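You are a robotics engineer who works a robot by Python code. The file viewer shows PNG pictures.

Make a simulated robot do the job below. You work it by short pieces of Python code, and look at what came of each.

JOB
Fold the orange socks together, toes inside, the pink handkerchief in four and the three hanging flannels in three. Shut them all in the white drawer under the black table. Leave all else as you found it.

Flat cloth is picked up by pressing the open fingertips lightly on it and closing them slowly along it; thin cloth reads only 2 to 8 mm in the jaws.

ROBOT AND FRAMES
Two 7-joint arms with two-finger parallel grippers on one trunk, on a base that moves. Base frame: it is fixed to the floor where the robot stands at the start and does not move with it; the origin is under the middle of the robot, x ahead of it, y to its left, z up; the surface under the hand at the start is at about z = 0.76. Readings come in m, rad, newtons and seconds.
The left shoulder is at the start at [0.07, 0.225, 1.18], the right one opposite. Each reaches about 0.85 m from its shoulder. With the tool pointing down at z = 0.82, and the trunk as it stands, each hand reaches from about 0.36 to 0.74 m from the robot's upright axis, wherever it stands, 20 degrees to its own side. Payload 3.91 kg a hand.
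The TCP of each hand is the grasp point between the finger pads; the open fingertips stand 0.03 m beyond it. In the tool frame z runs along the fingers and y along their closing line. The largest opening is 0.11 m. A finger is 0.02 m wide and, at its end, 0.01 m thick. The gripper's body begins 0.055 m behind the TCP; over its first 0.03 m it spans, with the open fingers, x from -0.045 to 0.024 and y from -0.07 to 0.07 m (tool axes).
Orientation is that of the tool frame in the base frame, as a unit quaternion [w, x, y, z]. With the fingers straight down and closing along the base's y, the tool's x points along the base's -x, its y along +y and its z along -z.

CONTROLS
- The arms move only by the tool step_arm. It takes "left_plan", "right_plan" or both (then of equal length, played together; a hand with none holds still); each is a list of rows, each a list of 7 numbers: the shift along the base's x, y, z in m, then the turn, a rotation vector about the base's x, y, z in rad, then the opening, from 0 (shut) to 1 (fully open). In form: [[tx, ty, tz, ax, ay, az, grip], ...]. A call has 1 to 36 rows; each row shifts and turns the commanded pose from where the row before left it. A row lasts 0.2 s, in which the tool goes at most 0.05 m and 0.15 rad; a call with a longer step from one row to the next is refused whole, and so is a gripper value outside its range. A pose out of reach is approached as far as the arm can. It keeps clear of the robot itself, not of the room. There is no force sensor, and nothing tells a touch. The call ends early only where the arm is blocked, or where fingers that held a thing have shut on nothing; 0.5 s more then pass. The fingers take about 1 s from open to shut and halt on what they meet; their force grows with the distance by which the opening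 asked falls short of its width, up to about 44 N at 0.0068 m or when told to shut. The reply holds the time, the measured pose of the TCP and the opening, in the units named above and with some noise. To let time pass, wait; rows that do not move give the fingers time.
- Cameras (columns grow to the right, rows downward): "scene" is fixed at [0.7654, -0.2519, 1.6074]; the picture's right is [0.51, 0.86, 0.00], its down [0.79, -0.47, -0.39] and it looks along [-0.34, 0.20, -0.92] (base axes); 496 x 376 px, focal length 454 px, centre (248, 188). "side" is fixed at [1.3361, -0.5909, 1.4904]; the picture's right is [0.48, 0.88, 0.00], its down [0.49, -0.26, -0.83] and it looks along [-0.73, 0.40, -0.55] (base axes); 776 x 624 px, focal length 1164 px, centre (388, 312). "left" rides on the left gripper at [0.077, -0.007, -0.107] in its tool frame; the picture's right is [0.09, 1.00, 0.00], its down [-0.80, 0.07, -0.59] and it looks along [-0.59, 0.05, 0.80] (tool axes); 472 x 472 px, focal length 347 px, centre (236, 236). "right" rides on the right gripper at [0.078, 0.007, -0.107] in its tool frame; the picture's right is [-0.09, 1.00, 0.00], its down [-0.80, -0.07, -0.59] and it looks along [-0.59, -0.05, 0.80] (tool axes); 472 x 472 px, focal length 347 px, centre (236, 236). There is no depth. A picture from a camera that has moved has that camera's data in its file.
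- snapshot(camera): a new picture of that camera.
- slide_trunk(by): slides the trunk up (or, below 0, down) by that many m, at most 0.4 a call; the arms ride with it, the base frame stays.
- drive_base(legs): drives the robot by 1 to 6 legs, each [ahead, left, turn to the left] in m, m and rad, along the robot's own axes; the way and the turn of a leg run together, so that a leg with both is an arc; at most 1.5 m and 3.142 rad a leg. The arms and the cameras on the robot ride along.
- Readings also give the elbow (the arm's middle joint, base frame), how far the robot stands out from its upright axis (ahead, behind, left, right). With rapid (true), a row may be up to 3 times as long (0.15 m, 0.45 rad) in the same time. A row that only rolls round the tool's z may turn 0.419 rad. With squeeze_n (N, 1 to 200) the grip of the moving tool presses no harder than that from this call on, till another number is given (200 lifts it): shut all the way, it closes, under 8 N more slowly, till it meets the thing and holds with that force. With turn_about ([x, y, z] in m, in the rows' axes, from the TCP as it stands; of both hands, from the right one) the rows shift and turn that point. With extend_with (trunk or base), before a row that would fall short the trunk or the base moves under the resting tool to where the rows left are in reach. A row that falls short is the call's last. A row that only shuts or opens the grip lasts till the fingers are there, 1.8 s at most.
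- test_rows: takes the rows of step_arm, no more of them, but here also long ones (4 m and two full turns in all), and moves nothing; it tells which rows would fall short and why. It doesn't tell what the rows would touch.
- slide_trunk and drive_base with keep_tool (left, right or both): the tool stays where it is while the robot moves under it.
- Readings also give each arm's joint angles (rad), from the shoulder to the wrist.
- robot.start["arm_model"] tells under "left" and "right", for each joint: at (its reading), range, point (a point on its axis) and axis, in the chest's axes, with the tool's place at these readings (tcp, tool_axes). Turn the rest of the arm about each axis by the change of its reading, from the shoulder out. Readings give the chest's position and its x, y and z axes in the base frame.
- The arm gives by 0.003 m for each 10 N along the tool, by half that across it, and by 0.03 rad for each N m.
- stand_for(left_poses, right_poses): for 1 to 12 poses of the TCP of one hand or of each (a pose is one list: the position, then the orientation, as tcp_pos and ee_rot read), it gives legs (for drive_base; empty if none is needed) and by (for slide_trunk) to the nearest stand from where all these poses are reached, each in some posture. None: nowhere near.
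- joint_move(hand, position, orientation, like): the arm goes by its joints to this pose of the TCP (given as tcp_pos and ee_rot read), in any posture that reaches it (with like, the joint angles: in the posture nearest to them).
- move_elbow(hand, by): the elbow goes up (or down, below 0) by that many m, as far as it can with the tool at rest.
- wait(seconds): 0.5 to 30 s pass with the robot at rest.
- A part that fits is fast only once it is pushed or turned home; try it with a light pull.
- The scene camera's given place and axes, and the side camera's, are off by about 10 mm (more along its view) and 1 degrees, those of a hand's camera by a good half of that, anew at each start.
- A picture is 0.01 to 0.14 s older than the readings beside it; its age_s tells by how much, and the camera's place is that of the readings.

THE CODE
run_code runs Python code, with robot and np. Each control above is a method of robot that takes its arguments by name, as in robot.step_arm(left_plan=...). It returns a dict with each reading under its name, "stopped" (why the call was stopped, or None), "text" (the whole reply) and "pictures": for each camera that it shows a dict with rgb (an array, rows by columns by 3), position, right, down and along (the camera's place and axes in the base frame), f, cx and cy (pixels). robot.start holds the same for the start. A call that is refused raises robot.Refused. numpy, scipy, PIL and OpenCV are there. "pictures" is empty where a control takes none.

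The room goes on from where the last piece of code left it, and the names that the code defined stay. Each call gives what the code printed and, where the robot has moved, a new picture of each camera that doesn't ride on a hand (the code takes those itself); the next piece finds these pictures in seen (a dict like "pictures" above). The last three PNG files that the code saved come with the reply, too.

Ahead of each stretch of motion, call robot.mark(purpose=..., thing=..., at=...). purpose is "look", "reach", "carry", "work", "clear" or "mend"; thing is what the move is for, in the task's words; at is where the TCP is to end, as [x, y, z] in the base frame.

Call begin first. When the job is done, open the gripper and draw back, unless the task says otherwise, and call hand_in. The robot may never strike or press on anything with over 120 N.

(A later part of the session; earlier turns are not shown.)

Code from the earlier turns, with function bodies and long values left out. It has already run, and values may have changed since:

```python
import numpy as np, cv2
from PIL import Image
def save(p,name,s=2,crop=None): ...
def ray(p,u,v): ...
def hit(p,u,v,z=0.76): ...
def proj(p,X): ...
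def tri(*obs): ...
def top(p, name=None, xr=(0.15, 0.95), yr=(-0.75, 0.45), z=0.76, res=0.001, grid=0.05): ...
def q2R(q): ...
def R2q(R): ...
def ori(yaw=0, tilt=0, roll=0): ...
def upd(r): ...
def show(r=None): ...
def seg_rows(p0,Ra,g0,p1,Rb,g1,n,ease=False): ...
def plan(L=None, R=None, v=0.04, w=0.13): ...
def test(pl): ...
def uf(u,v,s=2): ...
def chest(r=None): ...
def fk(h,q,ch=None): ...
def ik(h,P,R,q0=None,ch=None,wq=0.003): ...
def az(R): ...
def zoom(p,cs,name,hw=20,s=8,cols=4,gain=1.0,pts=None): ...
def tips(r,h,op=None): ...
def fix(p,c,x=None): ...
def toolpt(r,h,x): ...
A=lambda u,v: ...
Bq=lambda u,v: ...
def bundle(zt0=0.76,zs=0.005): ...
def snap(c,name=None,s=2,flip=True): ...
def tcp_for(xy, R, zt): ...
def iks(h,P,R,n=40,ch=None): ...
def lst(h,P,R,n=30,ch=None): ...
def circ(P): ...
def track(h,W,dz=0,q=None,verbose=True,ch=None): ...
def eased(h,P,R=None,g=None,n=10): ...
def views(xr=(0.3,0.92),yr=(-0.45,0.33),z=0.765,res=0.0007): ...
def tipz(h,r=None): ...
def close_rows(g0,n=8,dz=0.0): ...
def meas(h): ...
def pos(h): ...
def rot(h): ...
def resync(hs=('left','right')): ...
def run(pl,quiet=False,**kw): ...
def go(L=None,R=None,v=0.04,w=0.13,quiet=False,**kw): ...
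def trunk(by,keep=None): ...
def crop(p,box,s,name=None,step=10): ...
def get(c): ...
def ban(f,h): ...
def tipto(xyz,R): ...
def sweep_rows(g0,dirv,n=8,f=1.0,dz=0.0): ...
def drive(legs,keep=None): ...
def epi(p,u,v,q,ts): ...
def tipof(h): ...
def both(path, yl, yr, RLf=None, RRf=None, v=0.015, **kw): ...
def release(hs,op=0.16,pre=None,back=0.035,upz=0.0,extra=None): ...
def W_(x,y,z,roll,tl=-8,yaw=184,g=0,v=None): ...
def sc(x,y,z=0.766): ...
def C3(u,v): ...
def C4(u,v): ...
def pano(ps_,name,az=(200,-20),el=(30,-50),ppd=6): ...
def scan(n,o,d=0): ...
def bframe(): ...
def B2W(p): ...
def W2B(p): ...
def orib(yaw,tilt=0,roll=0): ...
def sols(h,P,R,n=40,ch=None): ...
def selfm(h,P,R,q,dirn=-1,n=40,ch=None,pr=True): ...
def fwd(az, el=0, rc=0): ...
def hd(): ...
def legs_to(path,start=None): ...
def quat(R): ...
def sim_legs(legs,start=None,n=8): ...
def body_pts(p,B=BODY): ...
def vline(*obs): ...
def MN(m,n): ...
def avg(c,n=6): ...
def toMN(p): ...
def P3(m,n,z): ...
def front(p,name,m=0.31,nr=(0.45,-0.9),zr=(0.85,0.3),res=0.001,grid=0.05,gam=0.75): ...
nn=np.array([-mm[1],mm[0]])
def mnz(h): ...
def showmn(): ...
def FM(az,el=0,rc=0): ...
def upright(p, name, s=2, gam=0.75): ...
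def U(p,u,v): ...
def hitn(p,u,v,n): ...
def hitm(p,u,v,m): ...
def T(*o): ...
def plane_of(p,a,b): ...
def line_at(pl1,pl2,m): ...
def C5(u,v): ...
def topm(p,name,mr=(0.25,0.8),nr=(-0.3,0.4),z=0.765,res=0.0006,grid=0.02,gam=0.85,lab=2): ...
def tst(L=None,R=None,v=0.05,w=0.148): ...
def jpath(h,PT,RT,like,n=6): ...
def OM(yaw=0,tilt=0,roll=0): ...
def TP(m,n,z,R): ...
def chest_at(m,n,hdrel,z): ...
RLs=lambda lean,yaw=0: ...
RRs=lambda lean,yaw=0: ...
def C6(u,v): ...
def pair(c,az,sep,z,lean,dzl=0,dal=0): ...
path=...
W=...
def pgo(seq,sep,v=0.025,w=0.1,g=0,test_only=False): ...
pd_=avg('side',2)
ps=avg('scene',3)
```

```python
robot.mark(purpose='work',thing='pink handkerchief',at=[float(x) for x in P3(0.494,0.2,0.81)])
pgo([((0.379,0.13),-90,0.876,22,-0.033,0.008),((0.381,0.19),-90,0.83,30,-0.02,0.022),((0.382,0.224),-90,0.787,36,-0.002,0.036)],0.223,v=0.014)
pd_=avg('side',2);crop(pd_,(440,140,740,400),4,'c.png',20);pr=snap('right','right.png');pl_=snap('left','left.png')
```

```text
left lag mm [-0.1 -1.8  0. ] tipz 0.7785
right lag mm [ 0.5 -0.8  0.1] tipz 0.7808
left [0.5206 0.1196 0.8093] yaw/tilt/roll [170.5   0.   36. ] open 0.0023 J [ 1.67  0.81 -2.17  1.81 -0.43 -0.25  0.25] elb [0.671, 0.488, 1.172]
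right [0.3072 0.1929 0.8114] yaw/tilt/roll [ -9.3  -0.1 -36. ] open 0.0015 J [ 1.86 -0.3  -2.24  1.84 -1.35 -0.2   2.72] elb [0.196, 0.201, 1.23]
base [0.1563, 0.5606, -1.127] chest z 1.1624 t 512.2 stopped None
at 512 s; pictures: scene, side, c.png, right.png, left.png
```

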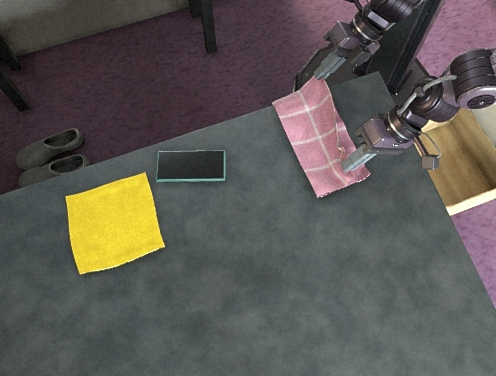

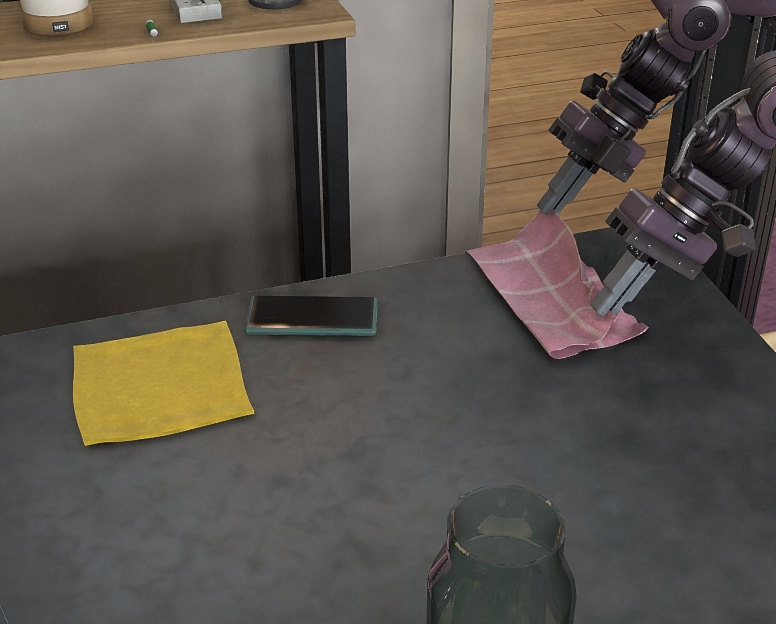

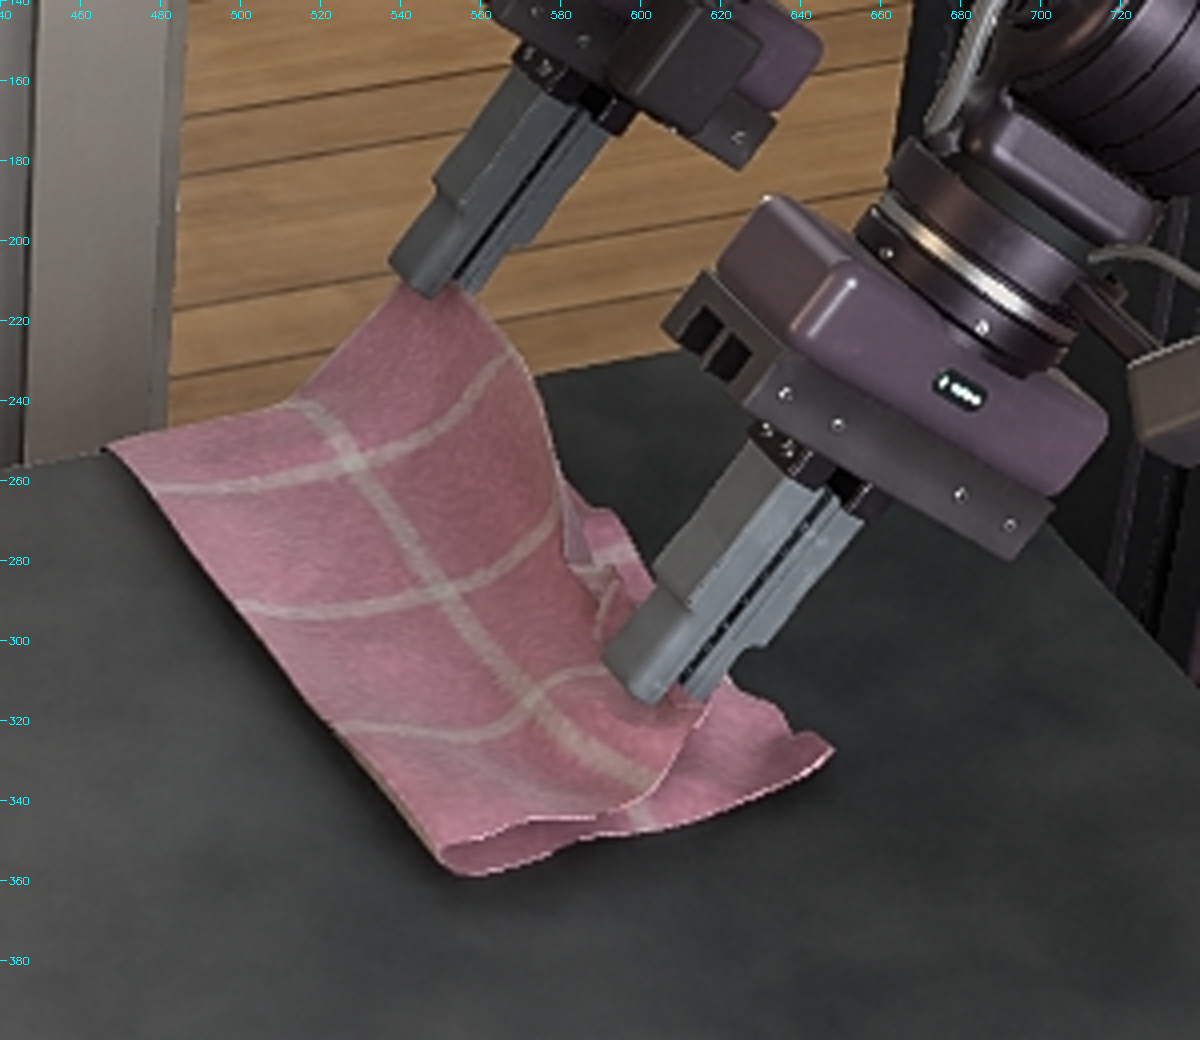

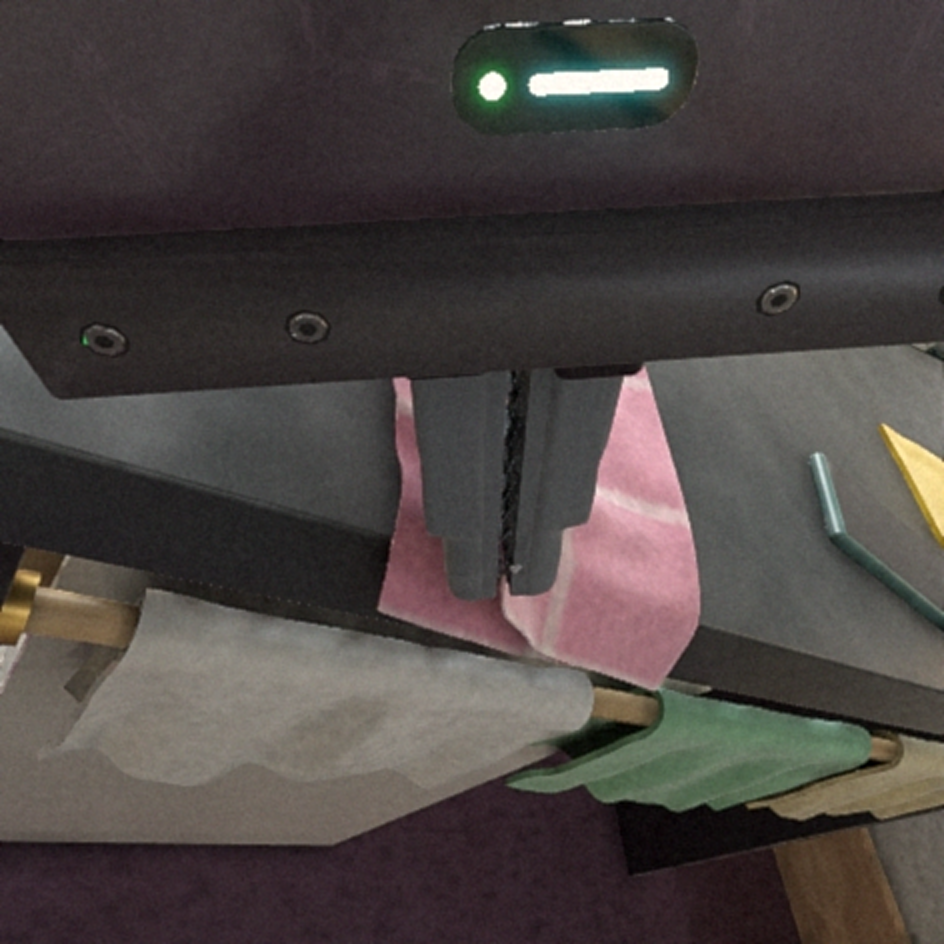

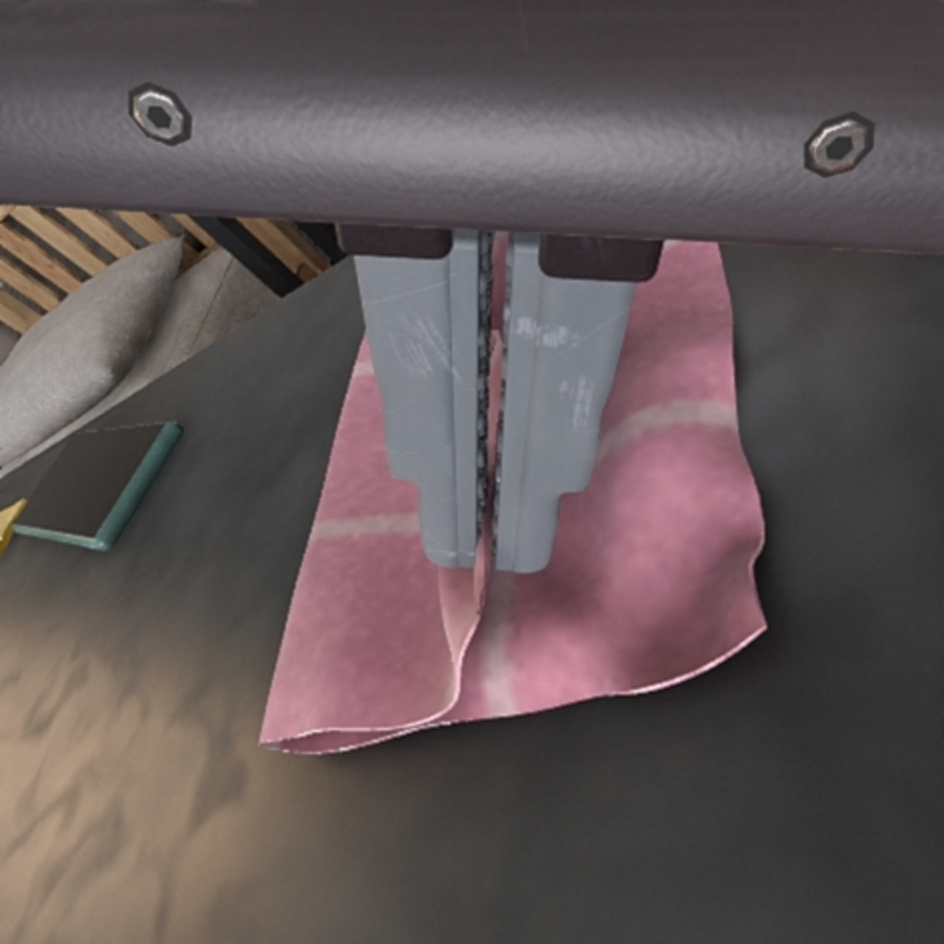

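```python
import inspect
showmn()
pl=snap('left','l.png'); pr=snap('right','r.png')
ps=avg('scene',3)
topm(ps,'t.png',(0.15,0.75),(-0.05,0.55),0.76,0.0007,0.05)
```

```text
base mn [0.062 0.579] hd rel -55.1 L [0.494 0.204 0.809] elb [0.581 0.592 1.172] R [0.271 0.241 0.811] elb [0.16  0.231 1.23 ]
at 512 s; pictures: l.png, r.png, t.png
```

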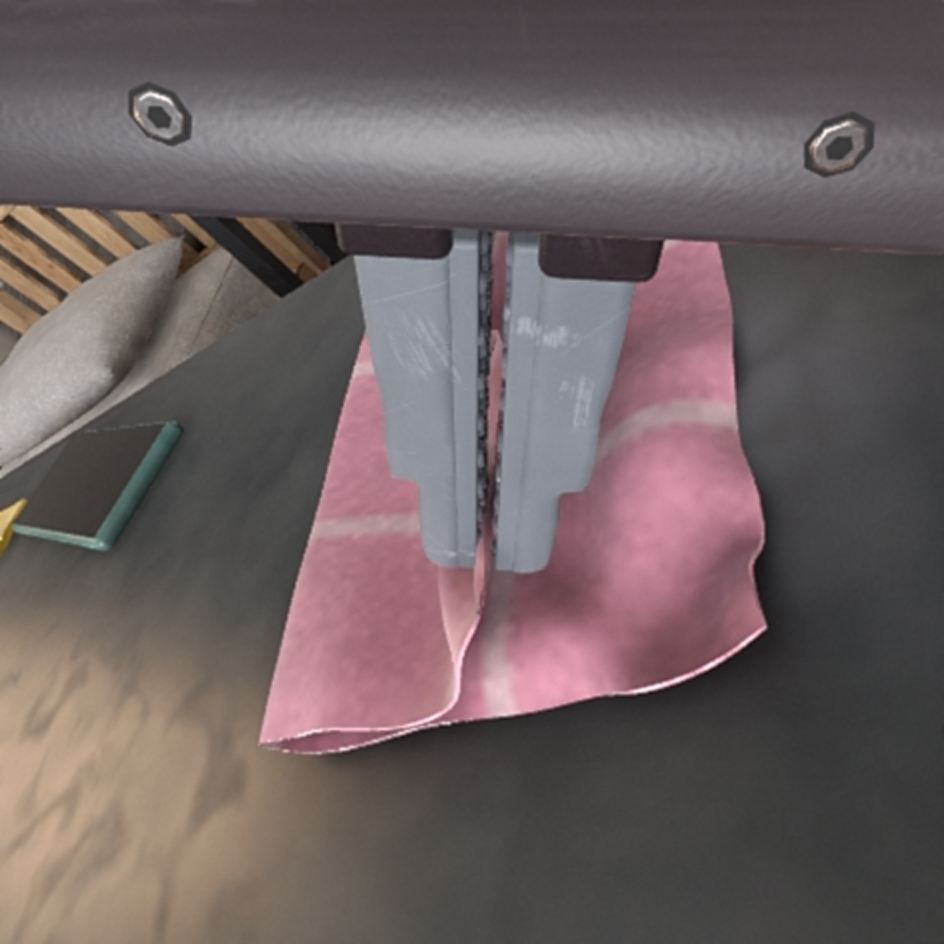

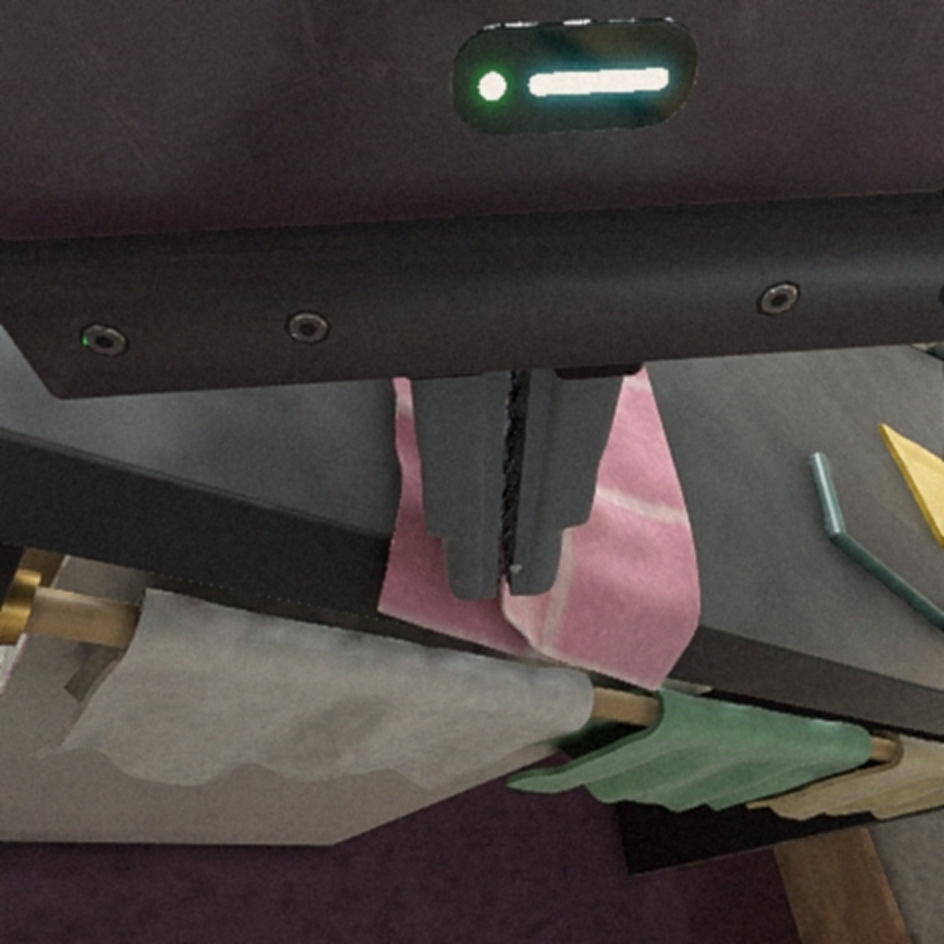

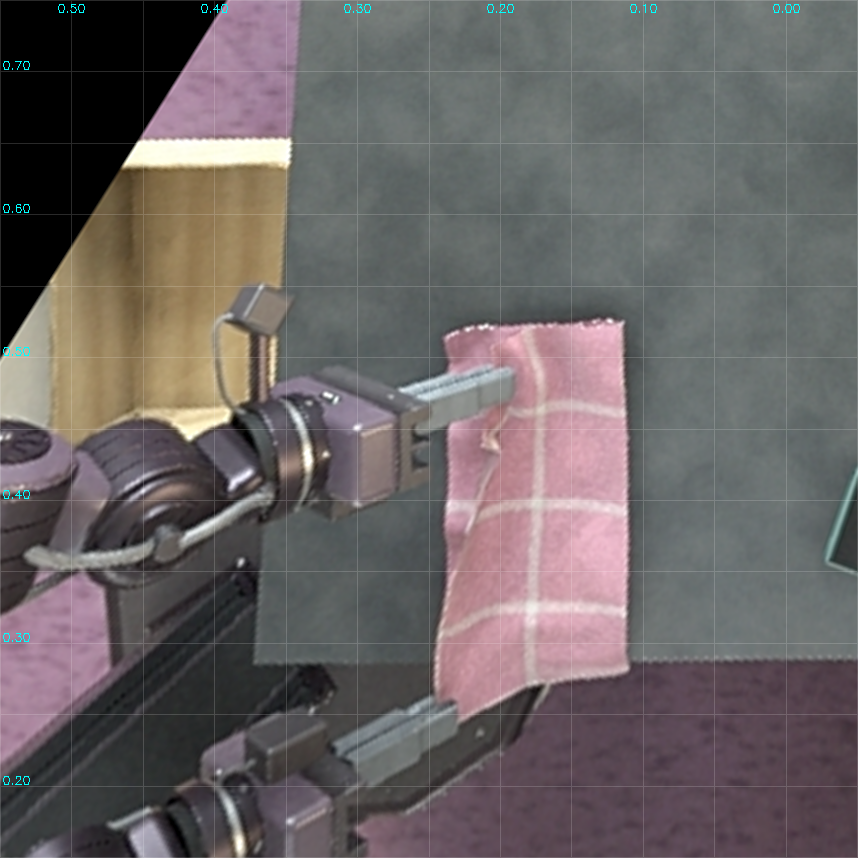

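```python
robot.mark(purpose='work',thing='pink handkerchief',at=[float(x) for x in P3(0.494,0.21,0.8)])
pgo([((0.382,0.228),-90,0.778,42,-0.001,0.039)],0.223,v=0.012)
robot.mark(purpose='clear',thing='pink handkerchief',at=[float(x) for x in P3(0.494,0.29,0.86)])
W={}
for h in ('left','right'):
    p=pos(h);za=rot(h).apply([0,0,1]);dn=np.array([nn[0],nn[1],0.])
    W[h]=[(p,None,0.12),(p,None,0.12),(p,None,0.12),(p-0.012*za,None,0.14,0.006),(p-0.02*za+0.03*dn,None,0.16,0.010),(p-0.04*za+0.06*dn+[0,0,0.02],None,0.16,0.02)]
go(L=W['left'],R=W['right'])
showmn()
pl=snap('left','l.png'); pr=snap('right','r.png')
ps=avg('scene',3)
topm(ps,'t.png',(0.15,0.65),(-0.0,0.45),0.762,0.0006,0.02)
```

```text
NOT RUN: right hand would fall short: row 2 (row 2: the arm would meet the robot's body; short by 0.005 m and 0.035 rad; the last pose is in reach with the trunk moved by 0.05 m; with extend_with the robot looks for a place from which the rows are in reach)
Traceback (most recent call last):
  File "code173", line 2, in <module>
    pgo([((0.382,0.228),-90,0.778,42,-0.001,0.039)],0.223,v=0.012)
    ~~~^^^^^^^^^^^^^^^^^^^^^^^^^^^^^^^^^^^^^^^^^^^^^^^^^^^^^^^^^^^
  File "code169", line 7, in pgo
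    return go(L=L,R=R,v=v,w=w)
  File "code29", line 24, in go
    if 'every row' not in r['text']: print('NOT RUN:',r['text']);raise RuntimeError('short')
                                                                 ^^^^^^^^^^^^^^^^^^^^^^^^^^^
RuntimeError: short
at 512 s; pictures: scene, side
```

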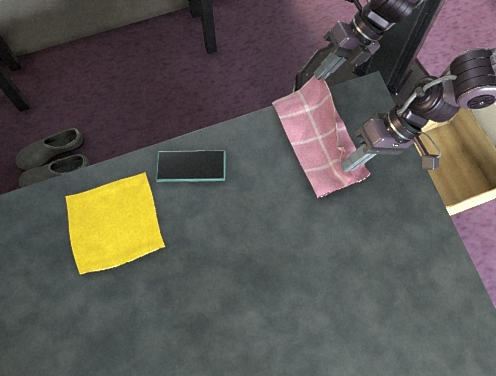

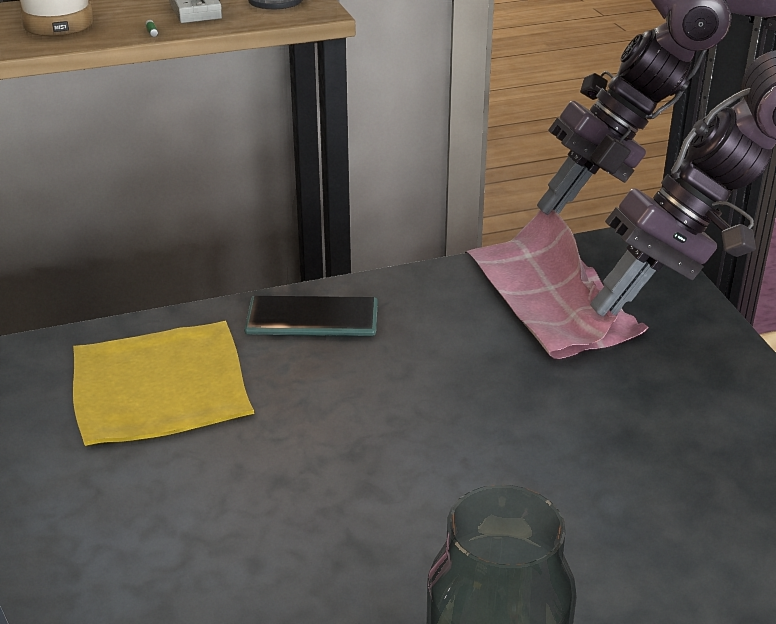

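```python
RL_=OM(-180,0,42);RR_=OM(0,0,-30)
print(np.round((RL_.inv()*rot('left')).as_rotvec(),2),np.round((RR_.inv()*rot('right')).as_rotvec(),2))
pL=TP(0.4935,0.189,0.777,RL_);pR=TP(0.2705,0.227,0.776,RR_)
dn=np.array([nn[0],nn[1],0.]);zl=RL_.apply([0,0,1]);zr=RR_.apply([0,0,1])
L=[(pL,RL_,0,0.012),(pL,None,0.12),(pL,None,0.12),(pL,None,0.12),(pL-0.012*zl,None,0.14,0.006),(pL-0.02*zl+0.03*dn,None,0.16,0.010),(pL-0.04*zl+0.06*dn+[0,0,0.02],None,0.16,0.02)]
R=[(pR,RR_,0,0.012),(pR,None,0.14),(pR,None,0.14),(pR,None,0.14),(pR-0.012*zr,None,0.16,0.006),(pR-0.025*zr+[0,0,0.01],None,0.16,0.010),(pR-0.03*zr+[0,0,0.05],OM(0,0,-24),0.16,0.02)]
print(tst(L=L,R=R,v=0.02,w=0.06))
```

```text
[0.1 0.  0. ] [ 0.1 -0.   0. ]
14 every row is in reach
True
at 512 s; pictures: scene, side
```

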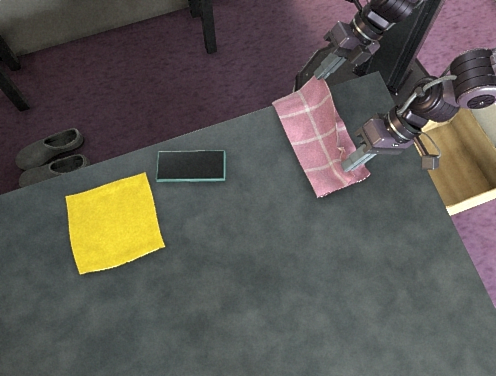

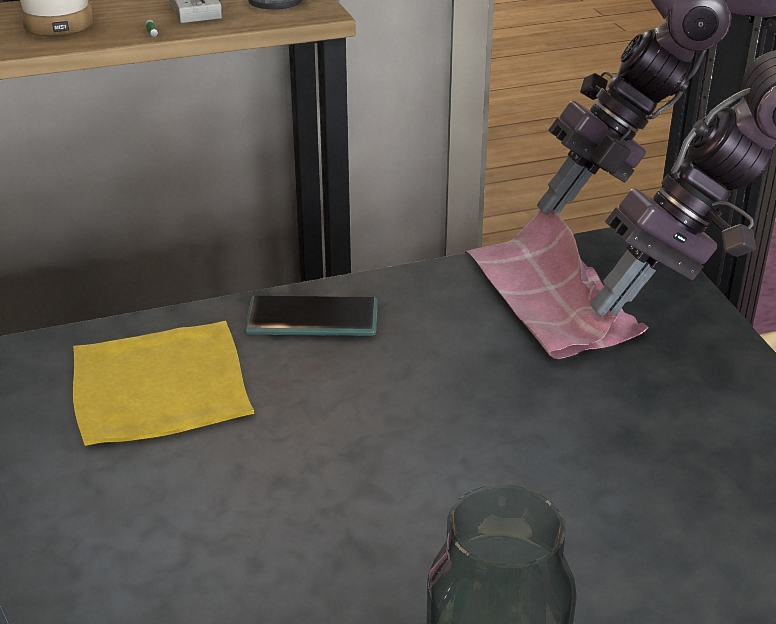

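```python
robot.mark(purpose='work',thing='pink handkerchief',at=[float(x) for x in L[-1][0]])
go(L=L,R=R,v=0.02,w=0.06)
showmn()
pl=snap('left','l.png'); pr=snap('right','r.png')
ps=avg('scene',3)
topm(ps,'t.png',(0.15,0.65),(-0.0,0.45),0.762,0.0006,0.02)
```

```text
left lag mm [-0.1 -0.9  0.4] tipz 0.8149
right lag mm [ 0.6 -0.7  0.3] tipz 0.843
left [0.5355 0.2094 0.8494] yaw/tilt/roll [ 1.705e+02 -1.000e-01  4.180e+01] open 0.0163 J [ 1.65  1.26 -2.1   2.15 -0.41 -0.33  0.01] elb [0.691, 0.619, 1.159]
right [0.3098 0.2081 0.8783] yaw/tilt/roll [ -9.2  -0.1 -23.9] open 0.0186 J [ 2.07 -0.09 -2.08  2.   -1.24  0.03  2.6 ] elb [0.139, 0.182, 1.294]
base [0.1563, 0.5606, -1.127] chest z 1.1608 t 515.9 stopped None
base mn [0.062 0.579] hd rel -55.1 L [0.494 0.295 0.849] elb [0.579 0.725 1.159] R [0.271 0.256 0.878] elb [0.107 0.202 1.294]
at 516 s; pictures: scene, side, l.png, r.png, t.png
```

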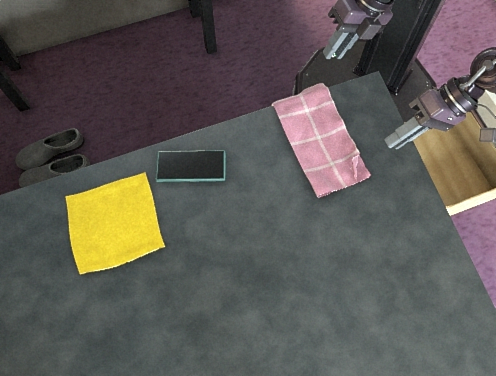

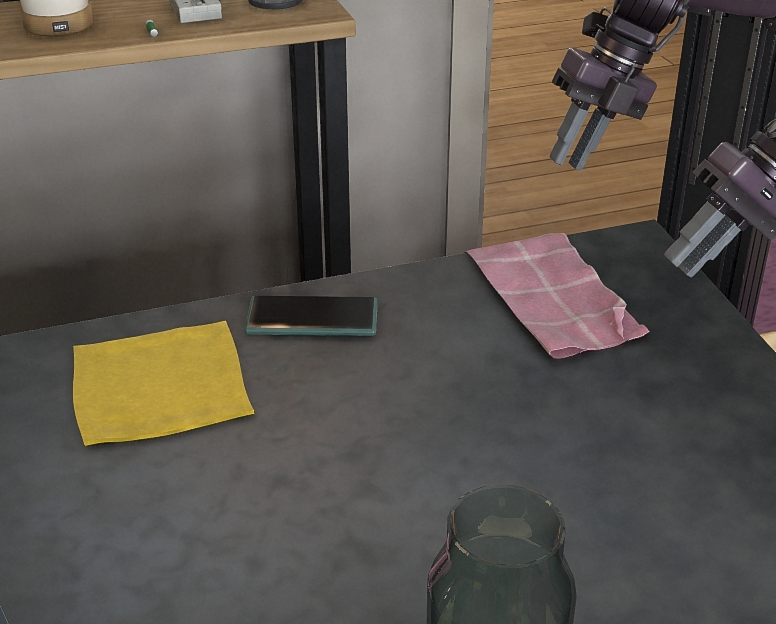

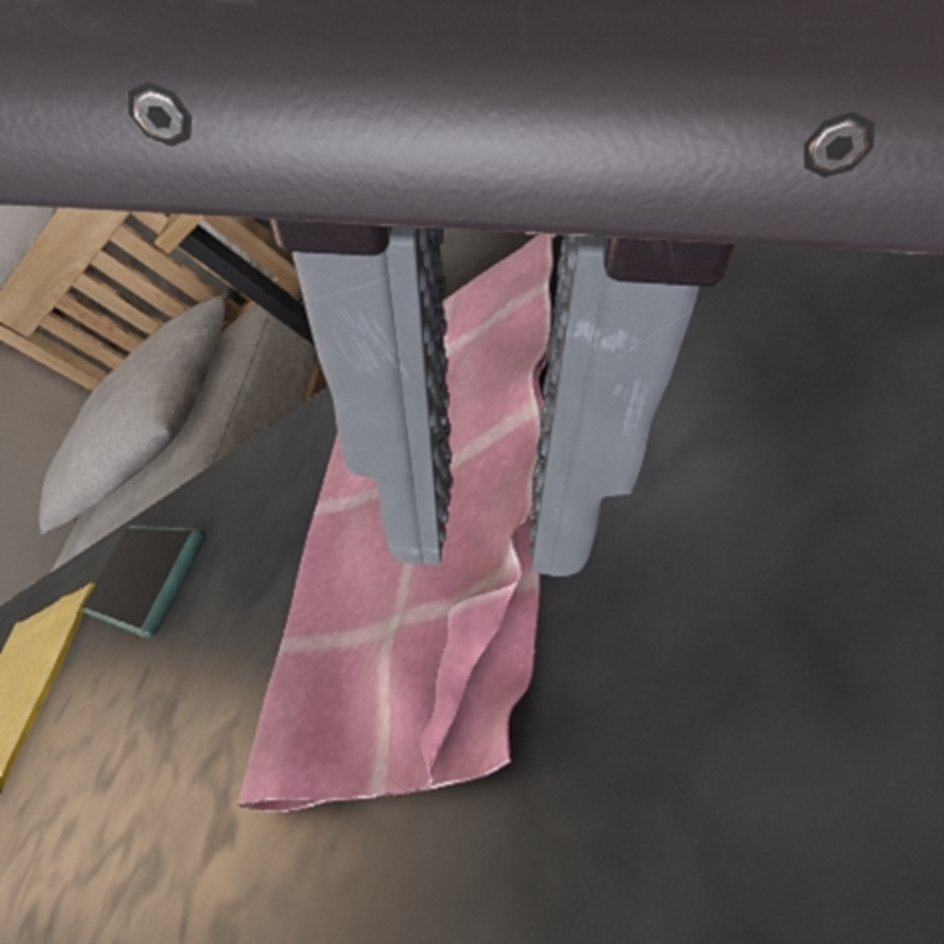

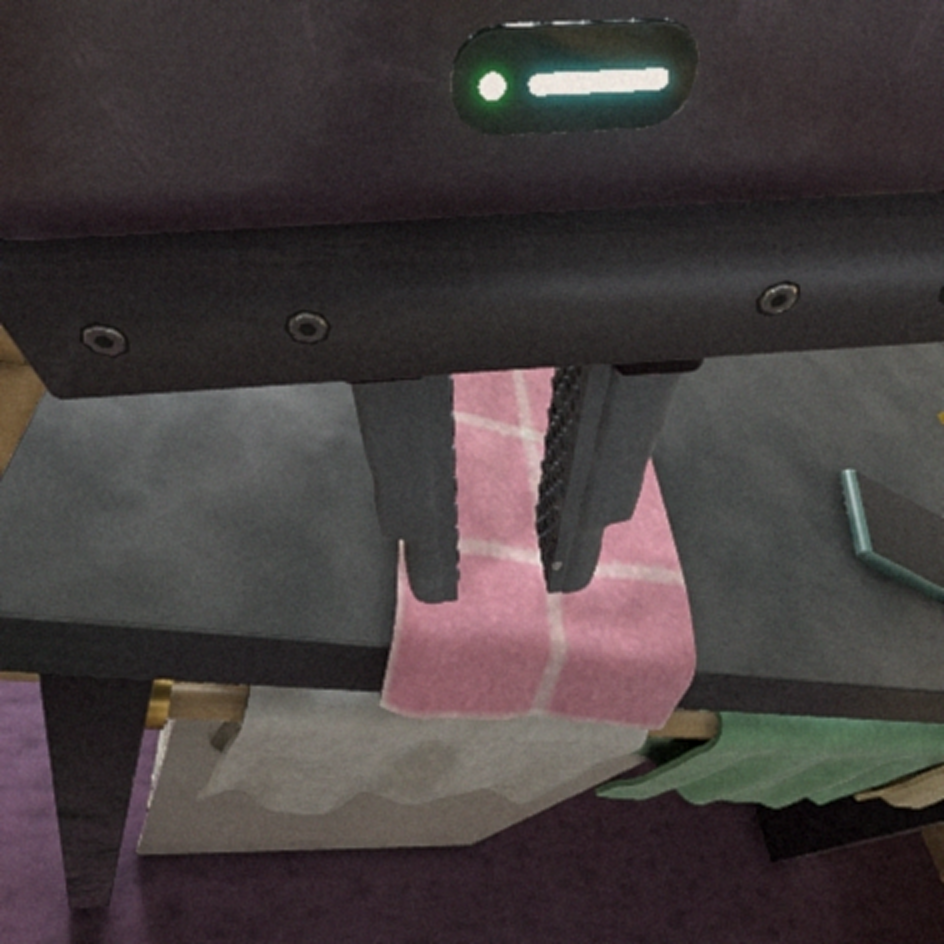

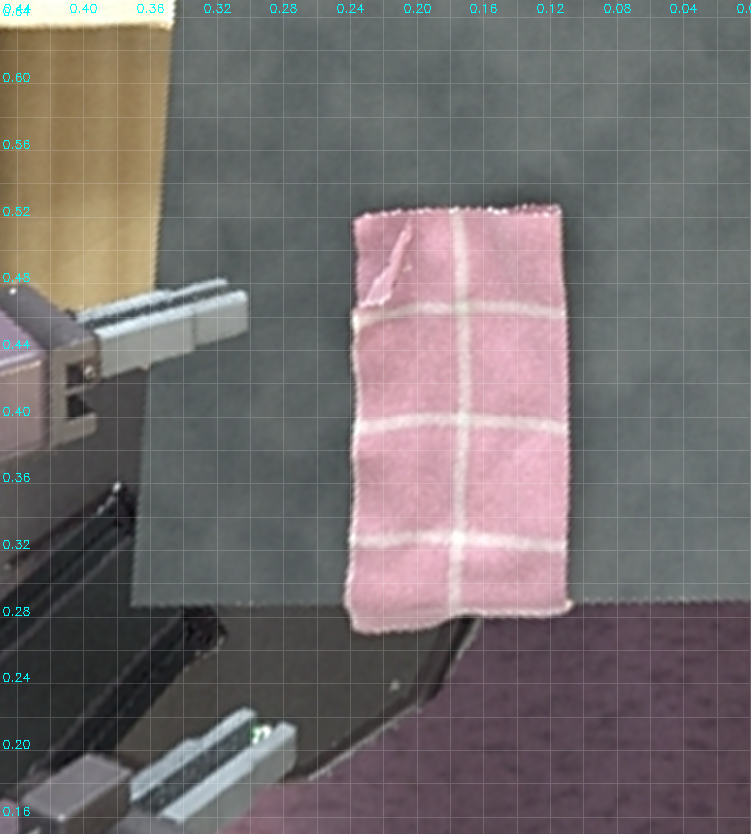

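```python
pd=avg('side',6);ps=avg('scene',6);pl=avg('left',4)
crop(pd,(590,280,670,360),10,'a.png',10)
crop(ps,(335,140,380,195),14,'b.png',5)
im=Image.fromarray(pl['rgb'][::-1,::-1]).resize((472*6,472*6),Image.LANCZOS).crop((1100,1500,1750,2450));im.save('c.png')
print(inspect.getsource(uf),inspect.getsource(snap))
```

```text
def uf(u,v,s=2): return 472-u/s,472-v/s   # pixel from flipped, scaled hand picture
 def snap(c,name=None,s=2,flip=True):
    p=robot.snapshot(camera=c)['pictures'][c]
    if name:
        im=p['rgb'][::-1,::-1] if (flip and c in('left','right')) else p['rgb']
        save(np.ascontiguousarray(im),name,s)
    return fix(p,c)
at 516 s; pictures: a.png, b.png, c.png
```

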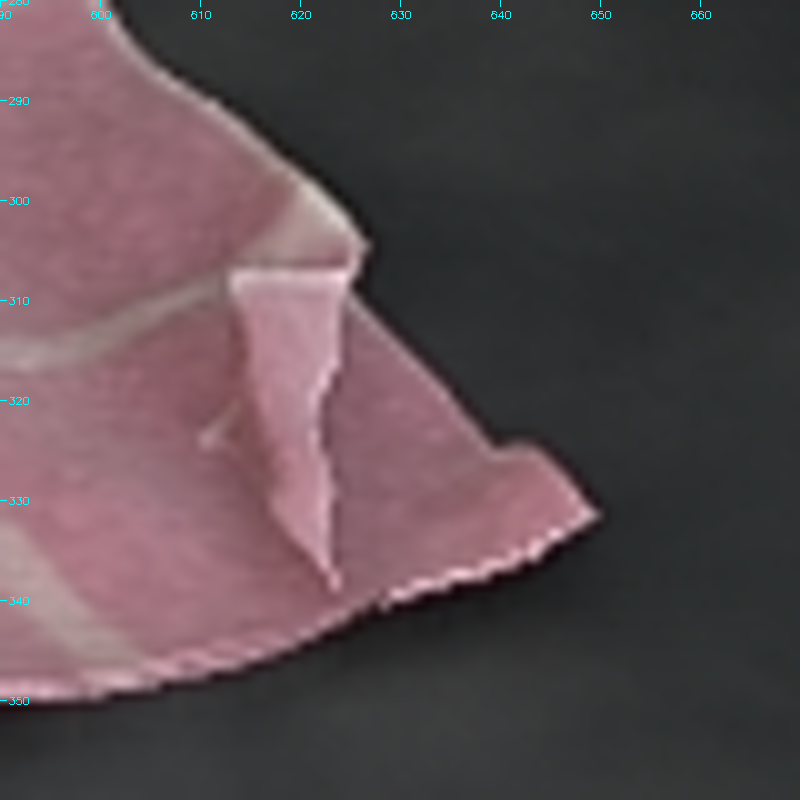

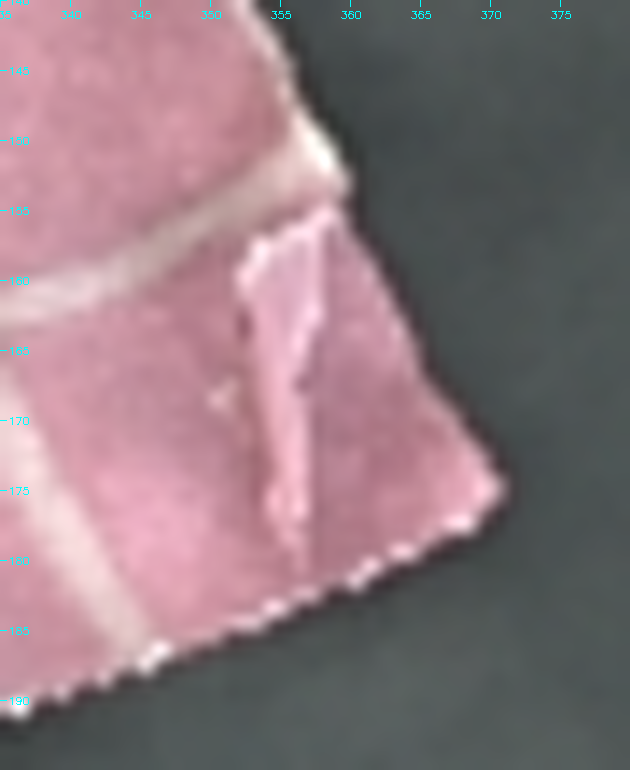

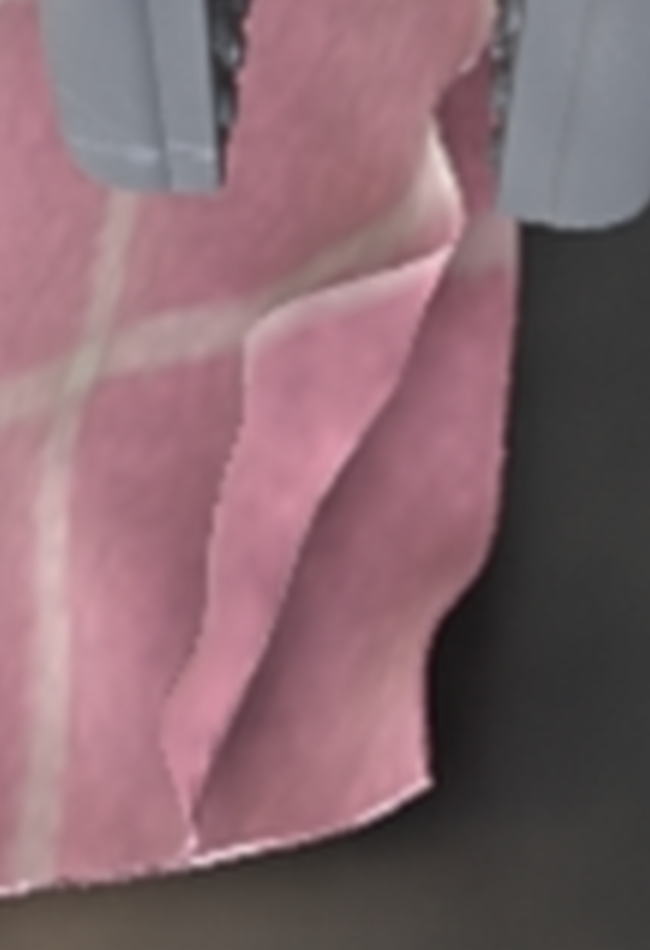

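```python
print('A',T((pd,613,307.5),(ps,352.5,159),(pl,*uf(1350,1835,6))))
print('B',T((pd,623.5,339),(ps,356.3,180.5),(pl,*uf(1292,2352,6))))
print('C',T((pd,625,307),(ps,358.5,155),(pl,*uf(1555,1745,6))))
print('D',T((pd,617,330),(ps,354,176),(pl,*uf(1262,2230,6))))
print('tip',T((pd,610,324),(ps,350.7,168.3)))
print('bottom corner',T((pd,650,331.5),(ps,371,175),(pl,*uf(1535,2283,6))))
```

```text
A (array([0.477, 0.212, 0.776]), [[0.1, -0.3], [-0.1, 0.4], [-0.2, 0.8]])
B (array([0.523, 0.202, 0.767]), [[-0.1, -0.6], [0.3, 1.1], [-0.3, 3.5]])
C (array([0.469, 0.231, 0.768]), [[-0.1, -0.2], [0.0, 0.1], [-0.3, -0.1]])
D (array([0.512, 0.199, 0.771]), [[0.7, 0.1], [-0.0, 0.8], [0.5, 3.3]])
tip (array([0.49 , 0.204, 0.764]), [[0.7, -0.1], [-0.4, 0.0]])
bottom corner (array([0.521, 0.234, 0.769]), [[-0.1, -1.0], [-0.1, 0.6], [-1.1, 0.7]])
at 516 s; pictures: none, as the robot has not moved
```

```python
Rk=OM(-118,-8,0);dk=np.array([0.47,0.88]);c0=np.array([0.495,0.206])
s0=c0-0.028*dk
L=[(TP(*(s0+0.01*dk),0.80,Rk),Rk,0.12,0.03),(TP(*s0,0.778,Rk),Rk,0.12,0.015),(TP(*s0,0.7678,Rk),Rk,0.12,0.006),(TP(*(c0+0.0*dk),0.7678,Rk),Rk,0.12,0.008)]
robot.mark(purpose='mend',thing='pink handkerchief corner',at=[float(x) for x in L[-1][0]])
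go(L=L,v=0.03,w=0.14)
pl=snap('left','l.png');pd=avg('side',3);crop(pd,(570,260,690,380),7,'a.png',10)
```

```text
left lag mm [-0.1 -1.2  1.1] tipz 0.7675
left [0.5196 0.117  0.7986] yaw/tilt/roll [-1.275e+02 -7.900e+00  1.000e-01] open 0.0133 J [ 1.66  0.21 -2.12  1.15 -1.25  0.27  1.42] elb [0.56, 0.349, 1.177]
right [0.3099 0.208  0.8782] yaw/tilt/roll [ -9.3  -0.  -23.9] open 0.0186 J [ 2.07 -0.09 -2.08  2.   -1.24  0.03  2.6 ] elb [0.14, 0.183, 1.294]
base [0.1563, 0.5606, -1.127] chest z 1.1616 t 519.7 stopped None
at 520 s; pictures: scene, side, l.png, a.png
```

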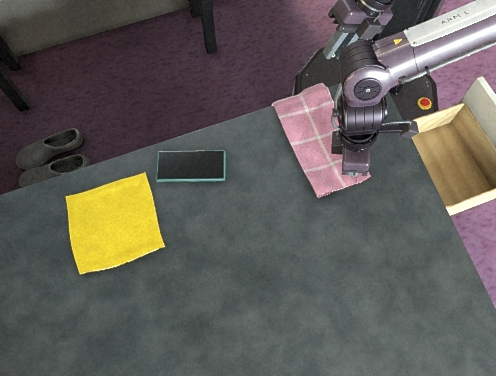

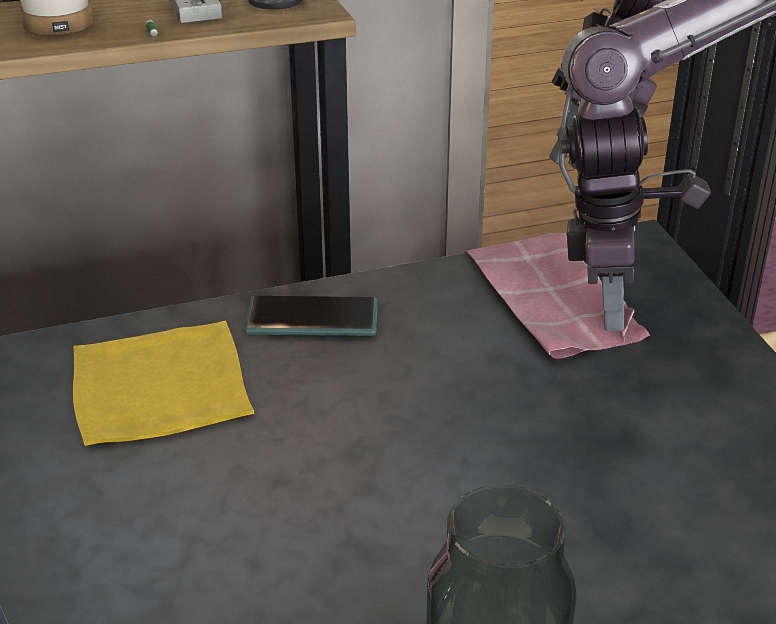

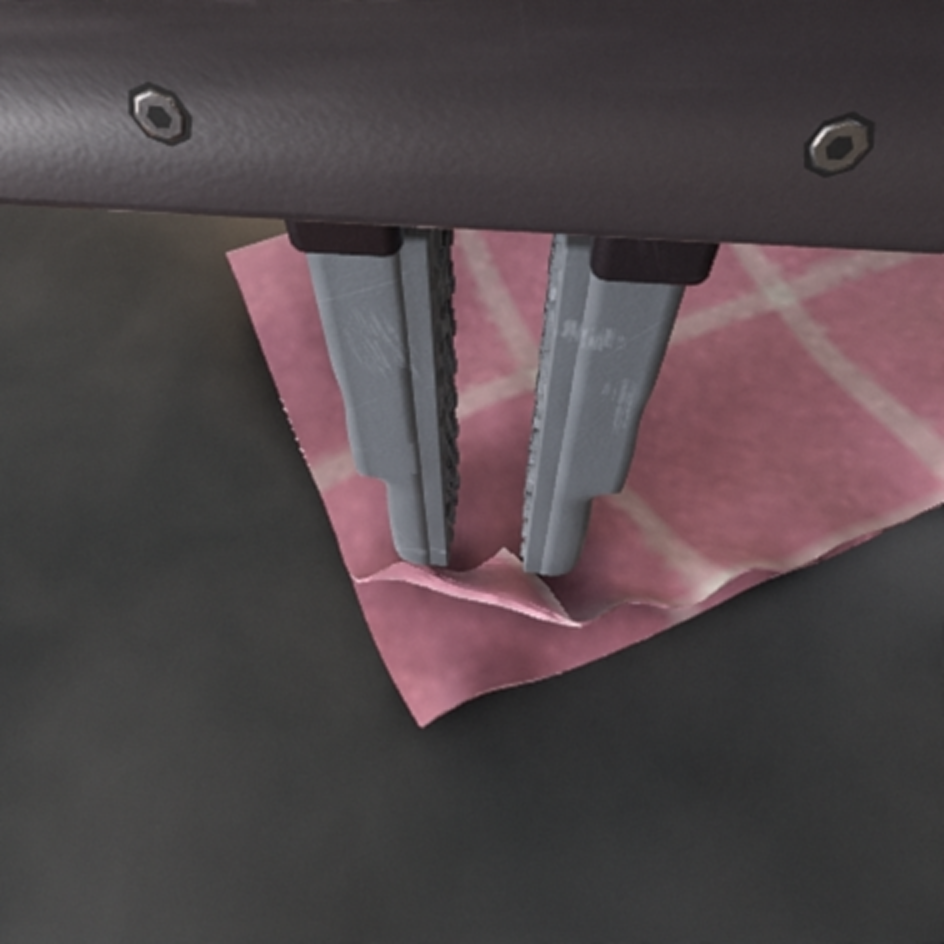

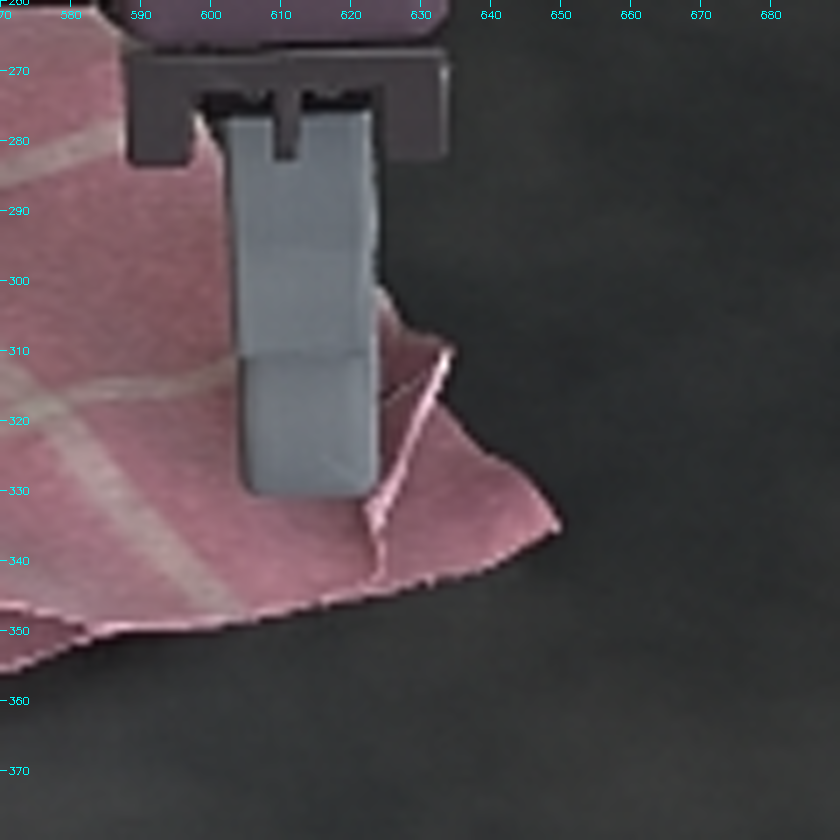

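```python
L=[(TP(*(c0+0.022*dk),0.7682,Rk),Rk,0.12,0.008),(TP(*(c0+0.052*dk),0.7695,Rk),Rk,0.12,0.010),(TP(*(c0+0.062*dk),0.80,Rk),Rk,0.12,0.02)]
robot.mark(purpose='mend',thing='pink handkerchief corner',at=[float(x) for x in L[-1][0]])
go(L=L,v=0.03,w=0.14)
pl=snap('left','l.png');pd=avg('side',3);crop(pd,(570,260,690,380),7,'a.png',10)
```

```text
left lag mm [ 0.9 -1.3  1.1] tipz 0.7997
left [0.5583 0.1659 0.8308] yaw/tilt/roll [-1.275e+02 -7.900e+00  1.000e-01] open 0.0133 J [ 1.75  0.44 -2.1   1.41 -1.29  0.21  1.41] elb [0.611, 0.396, 1.202]
right [0.31   0.208  0.8782] yaw/tilt/roll [ -9.3  -0.  -23.9] open 0.0186 J [ 2.07 -0.09 -2.08  2.   -1.24  0.03  2.6 ] elb [0.14, 0.183, 1.294]
base [0.1563, 0.5606, -1.127] chest z 1.1616 t 521.8 stopped None
at 522 s; pictures: scene, side, l.png, a.png
```

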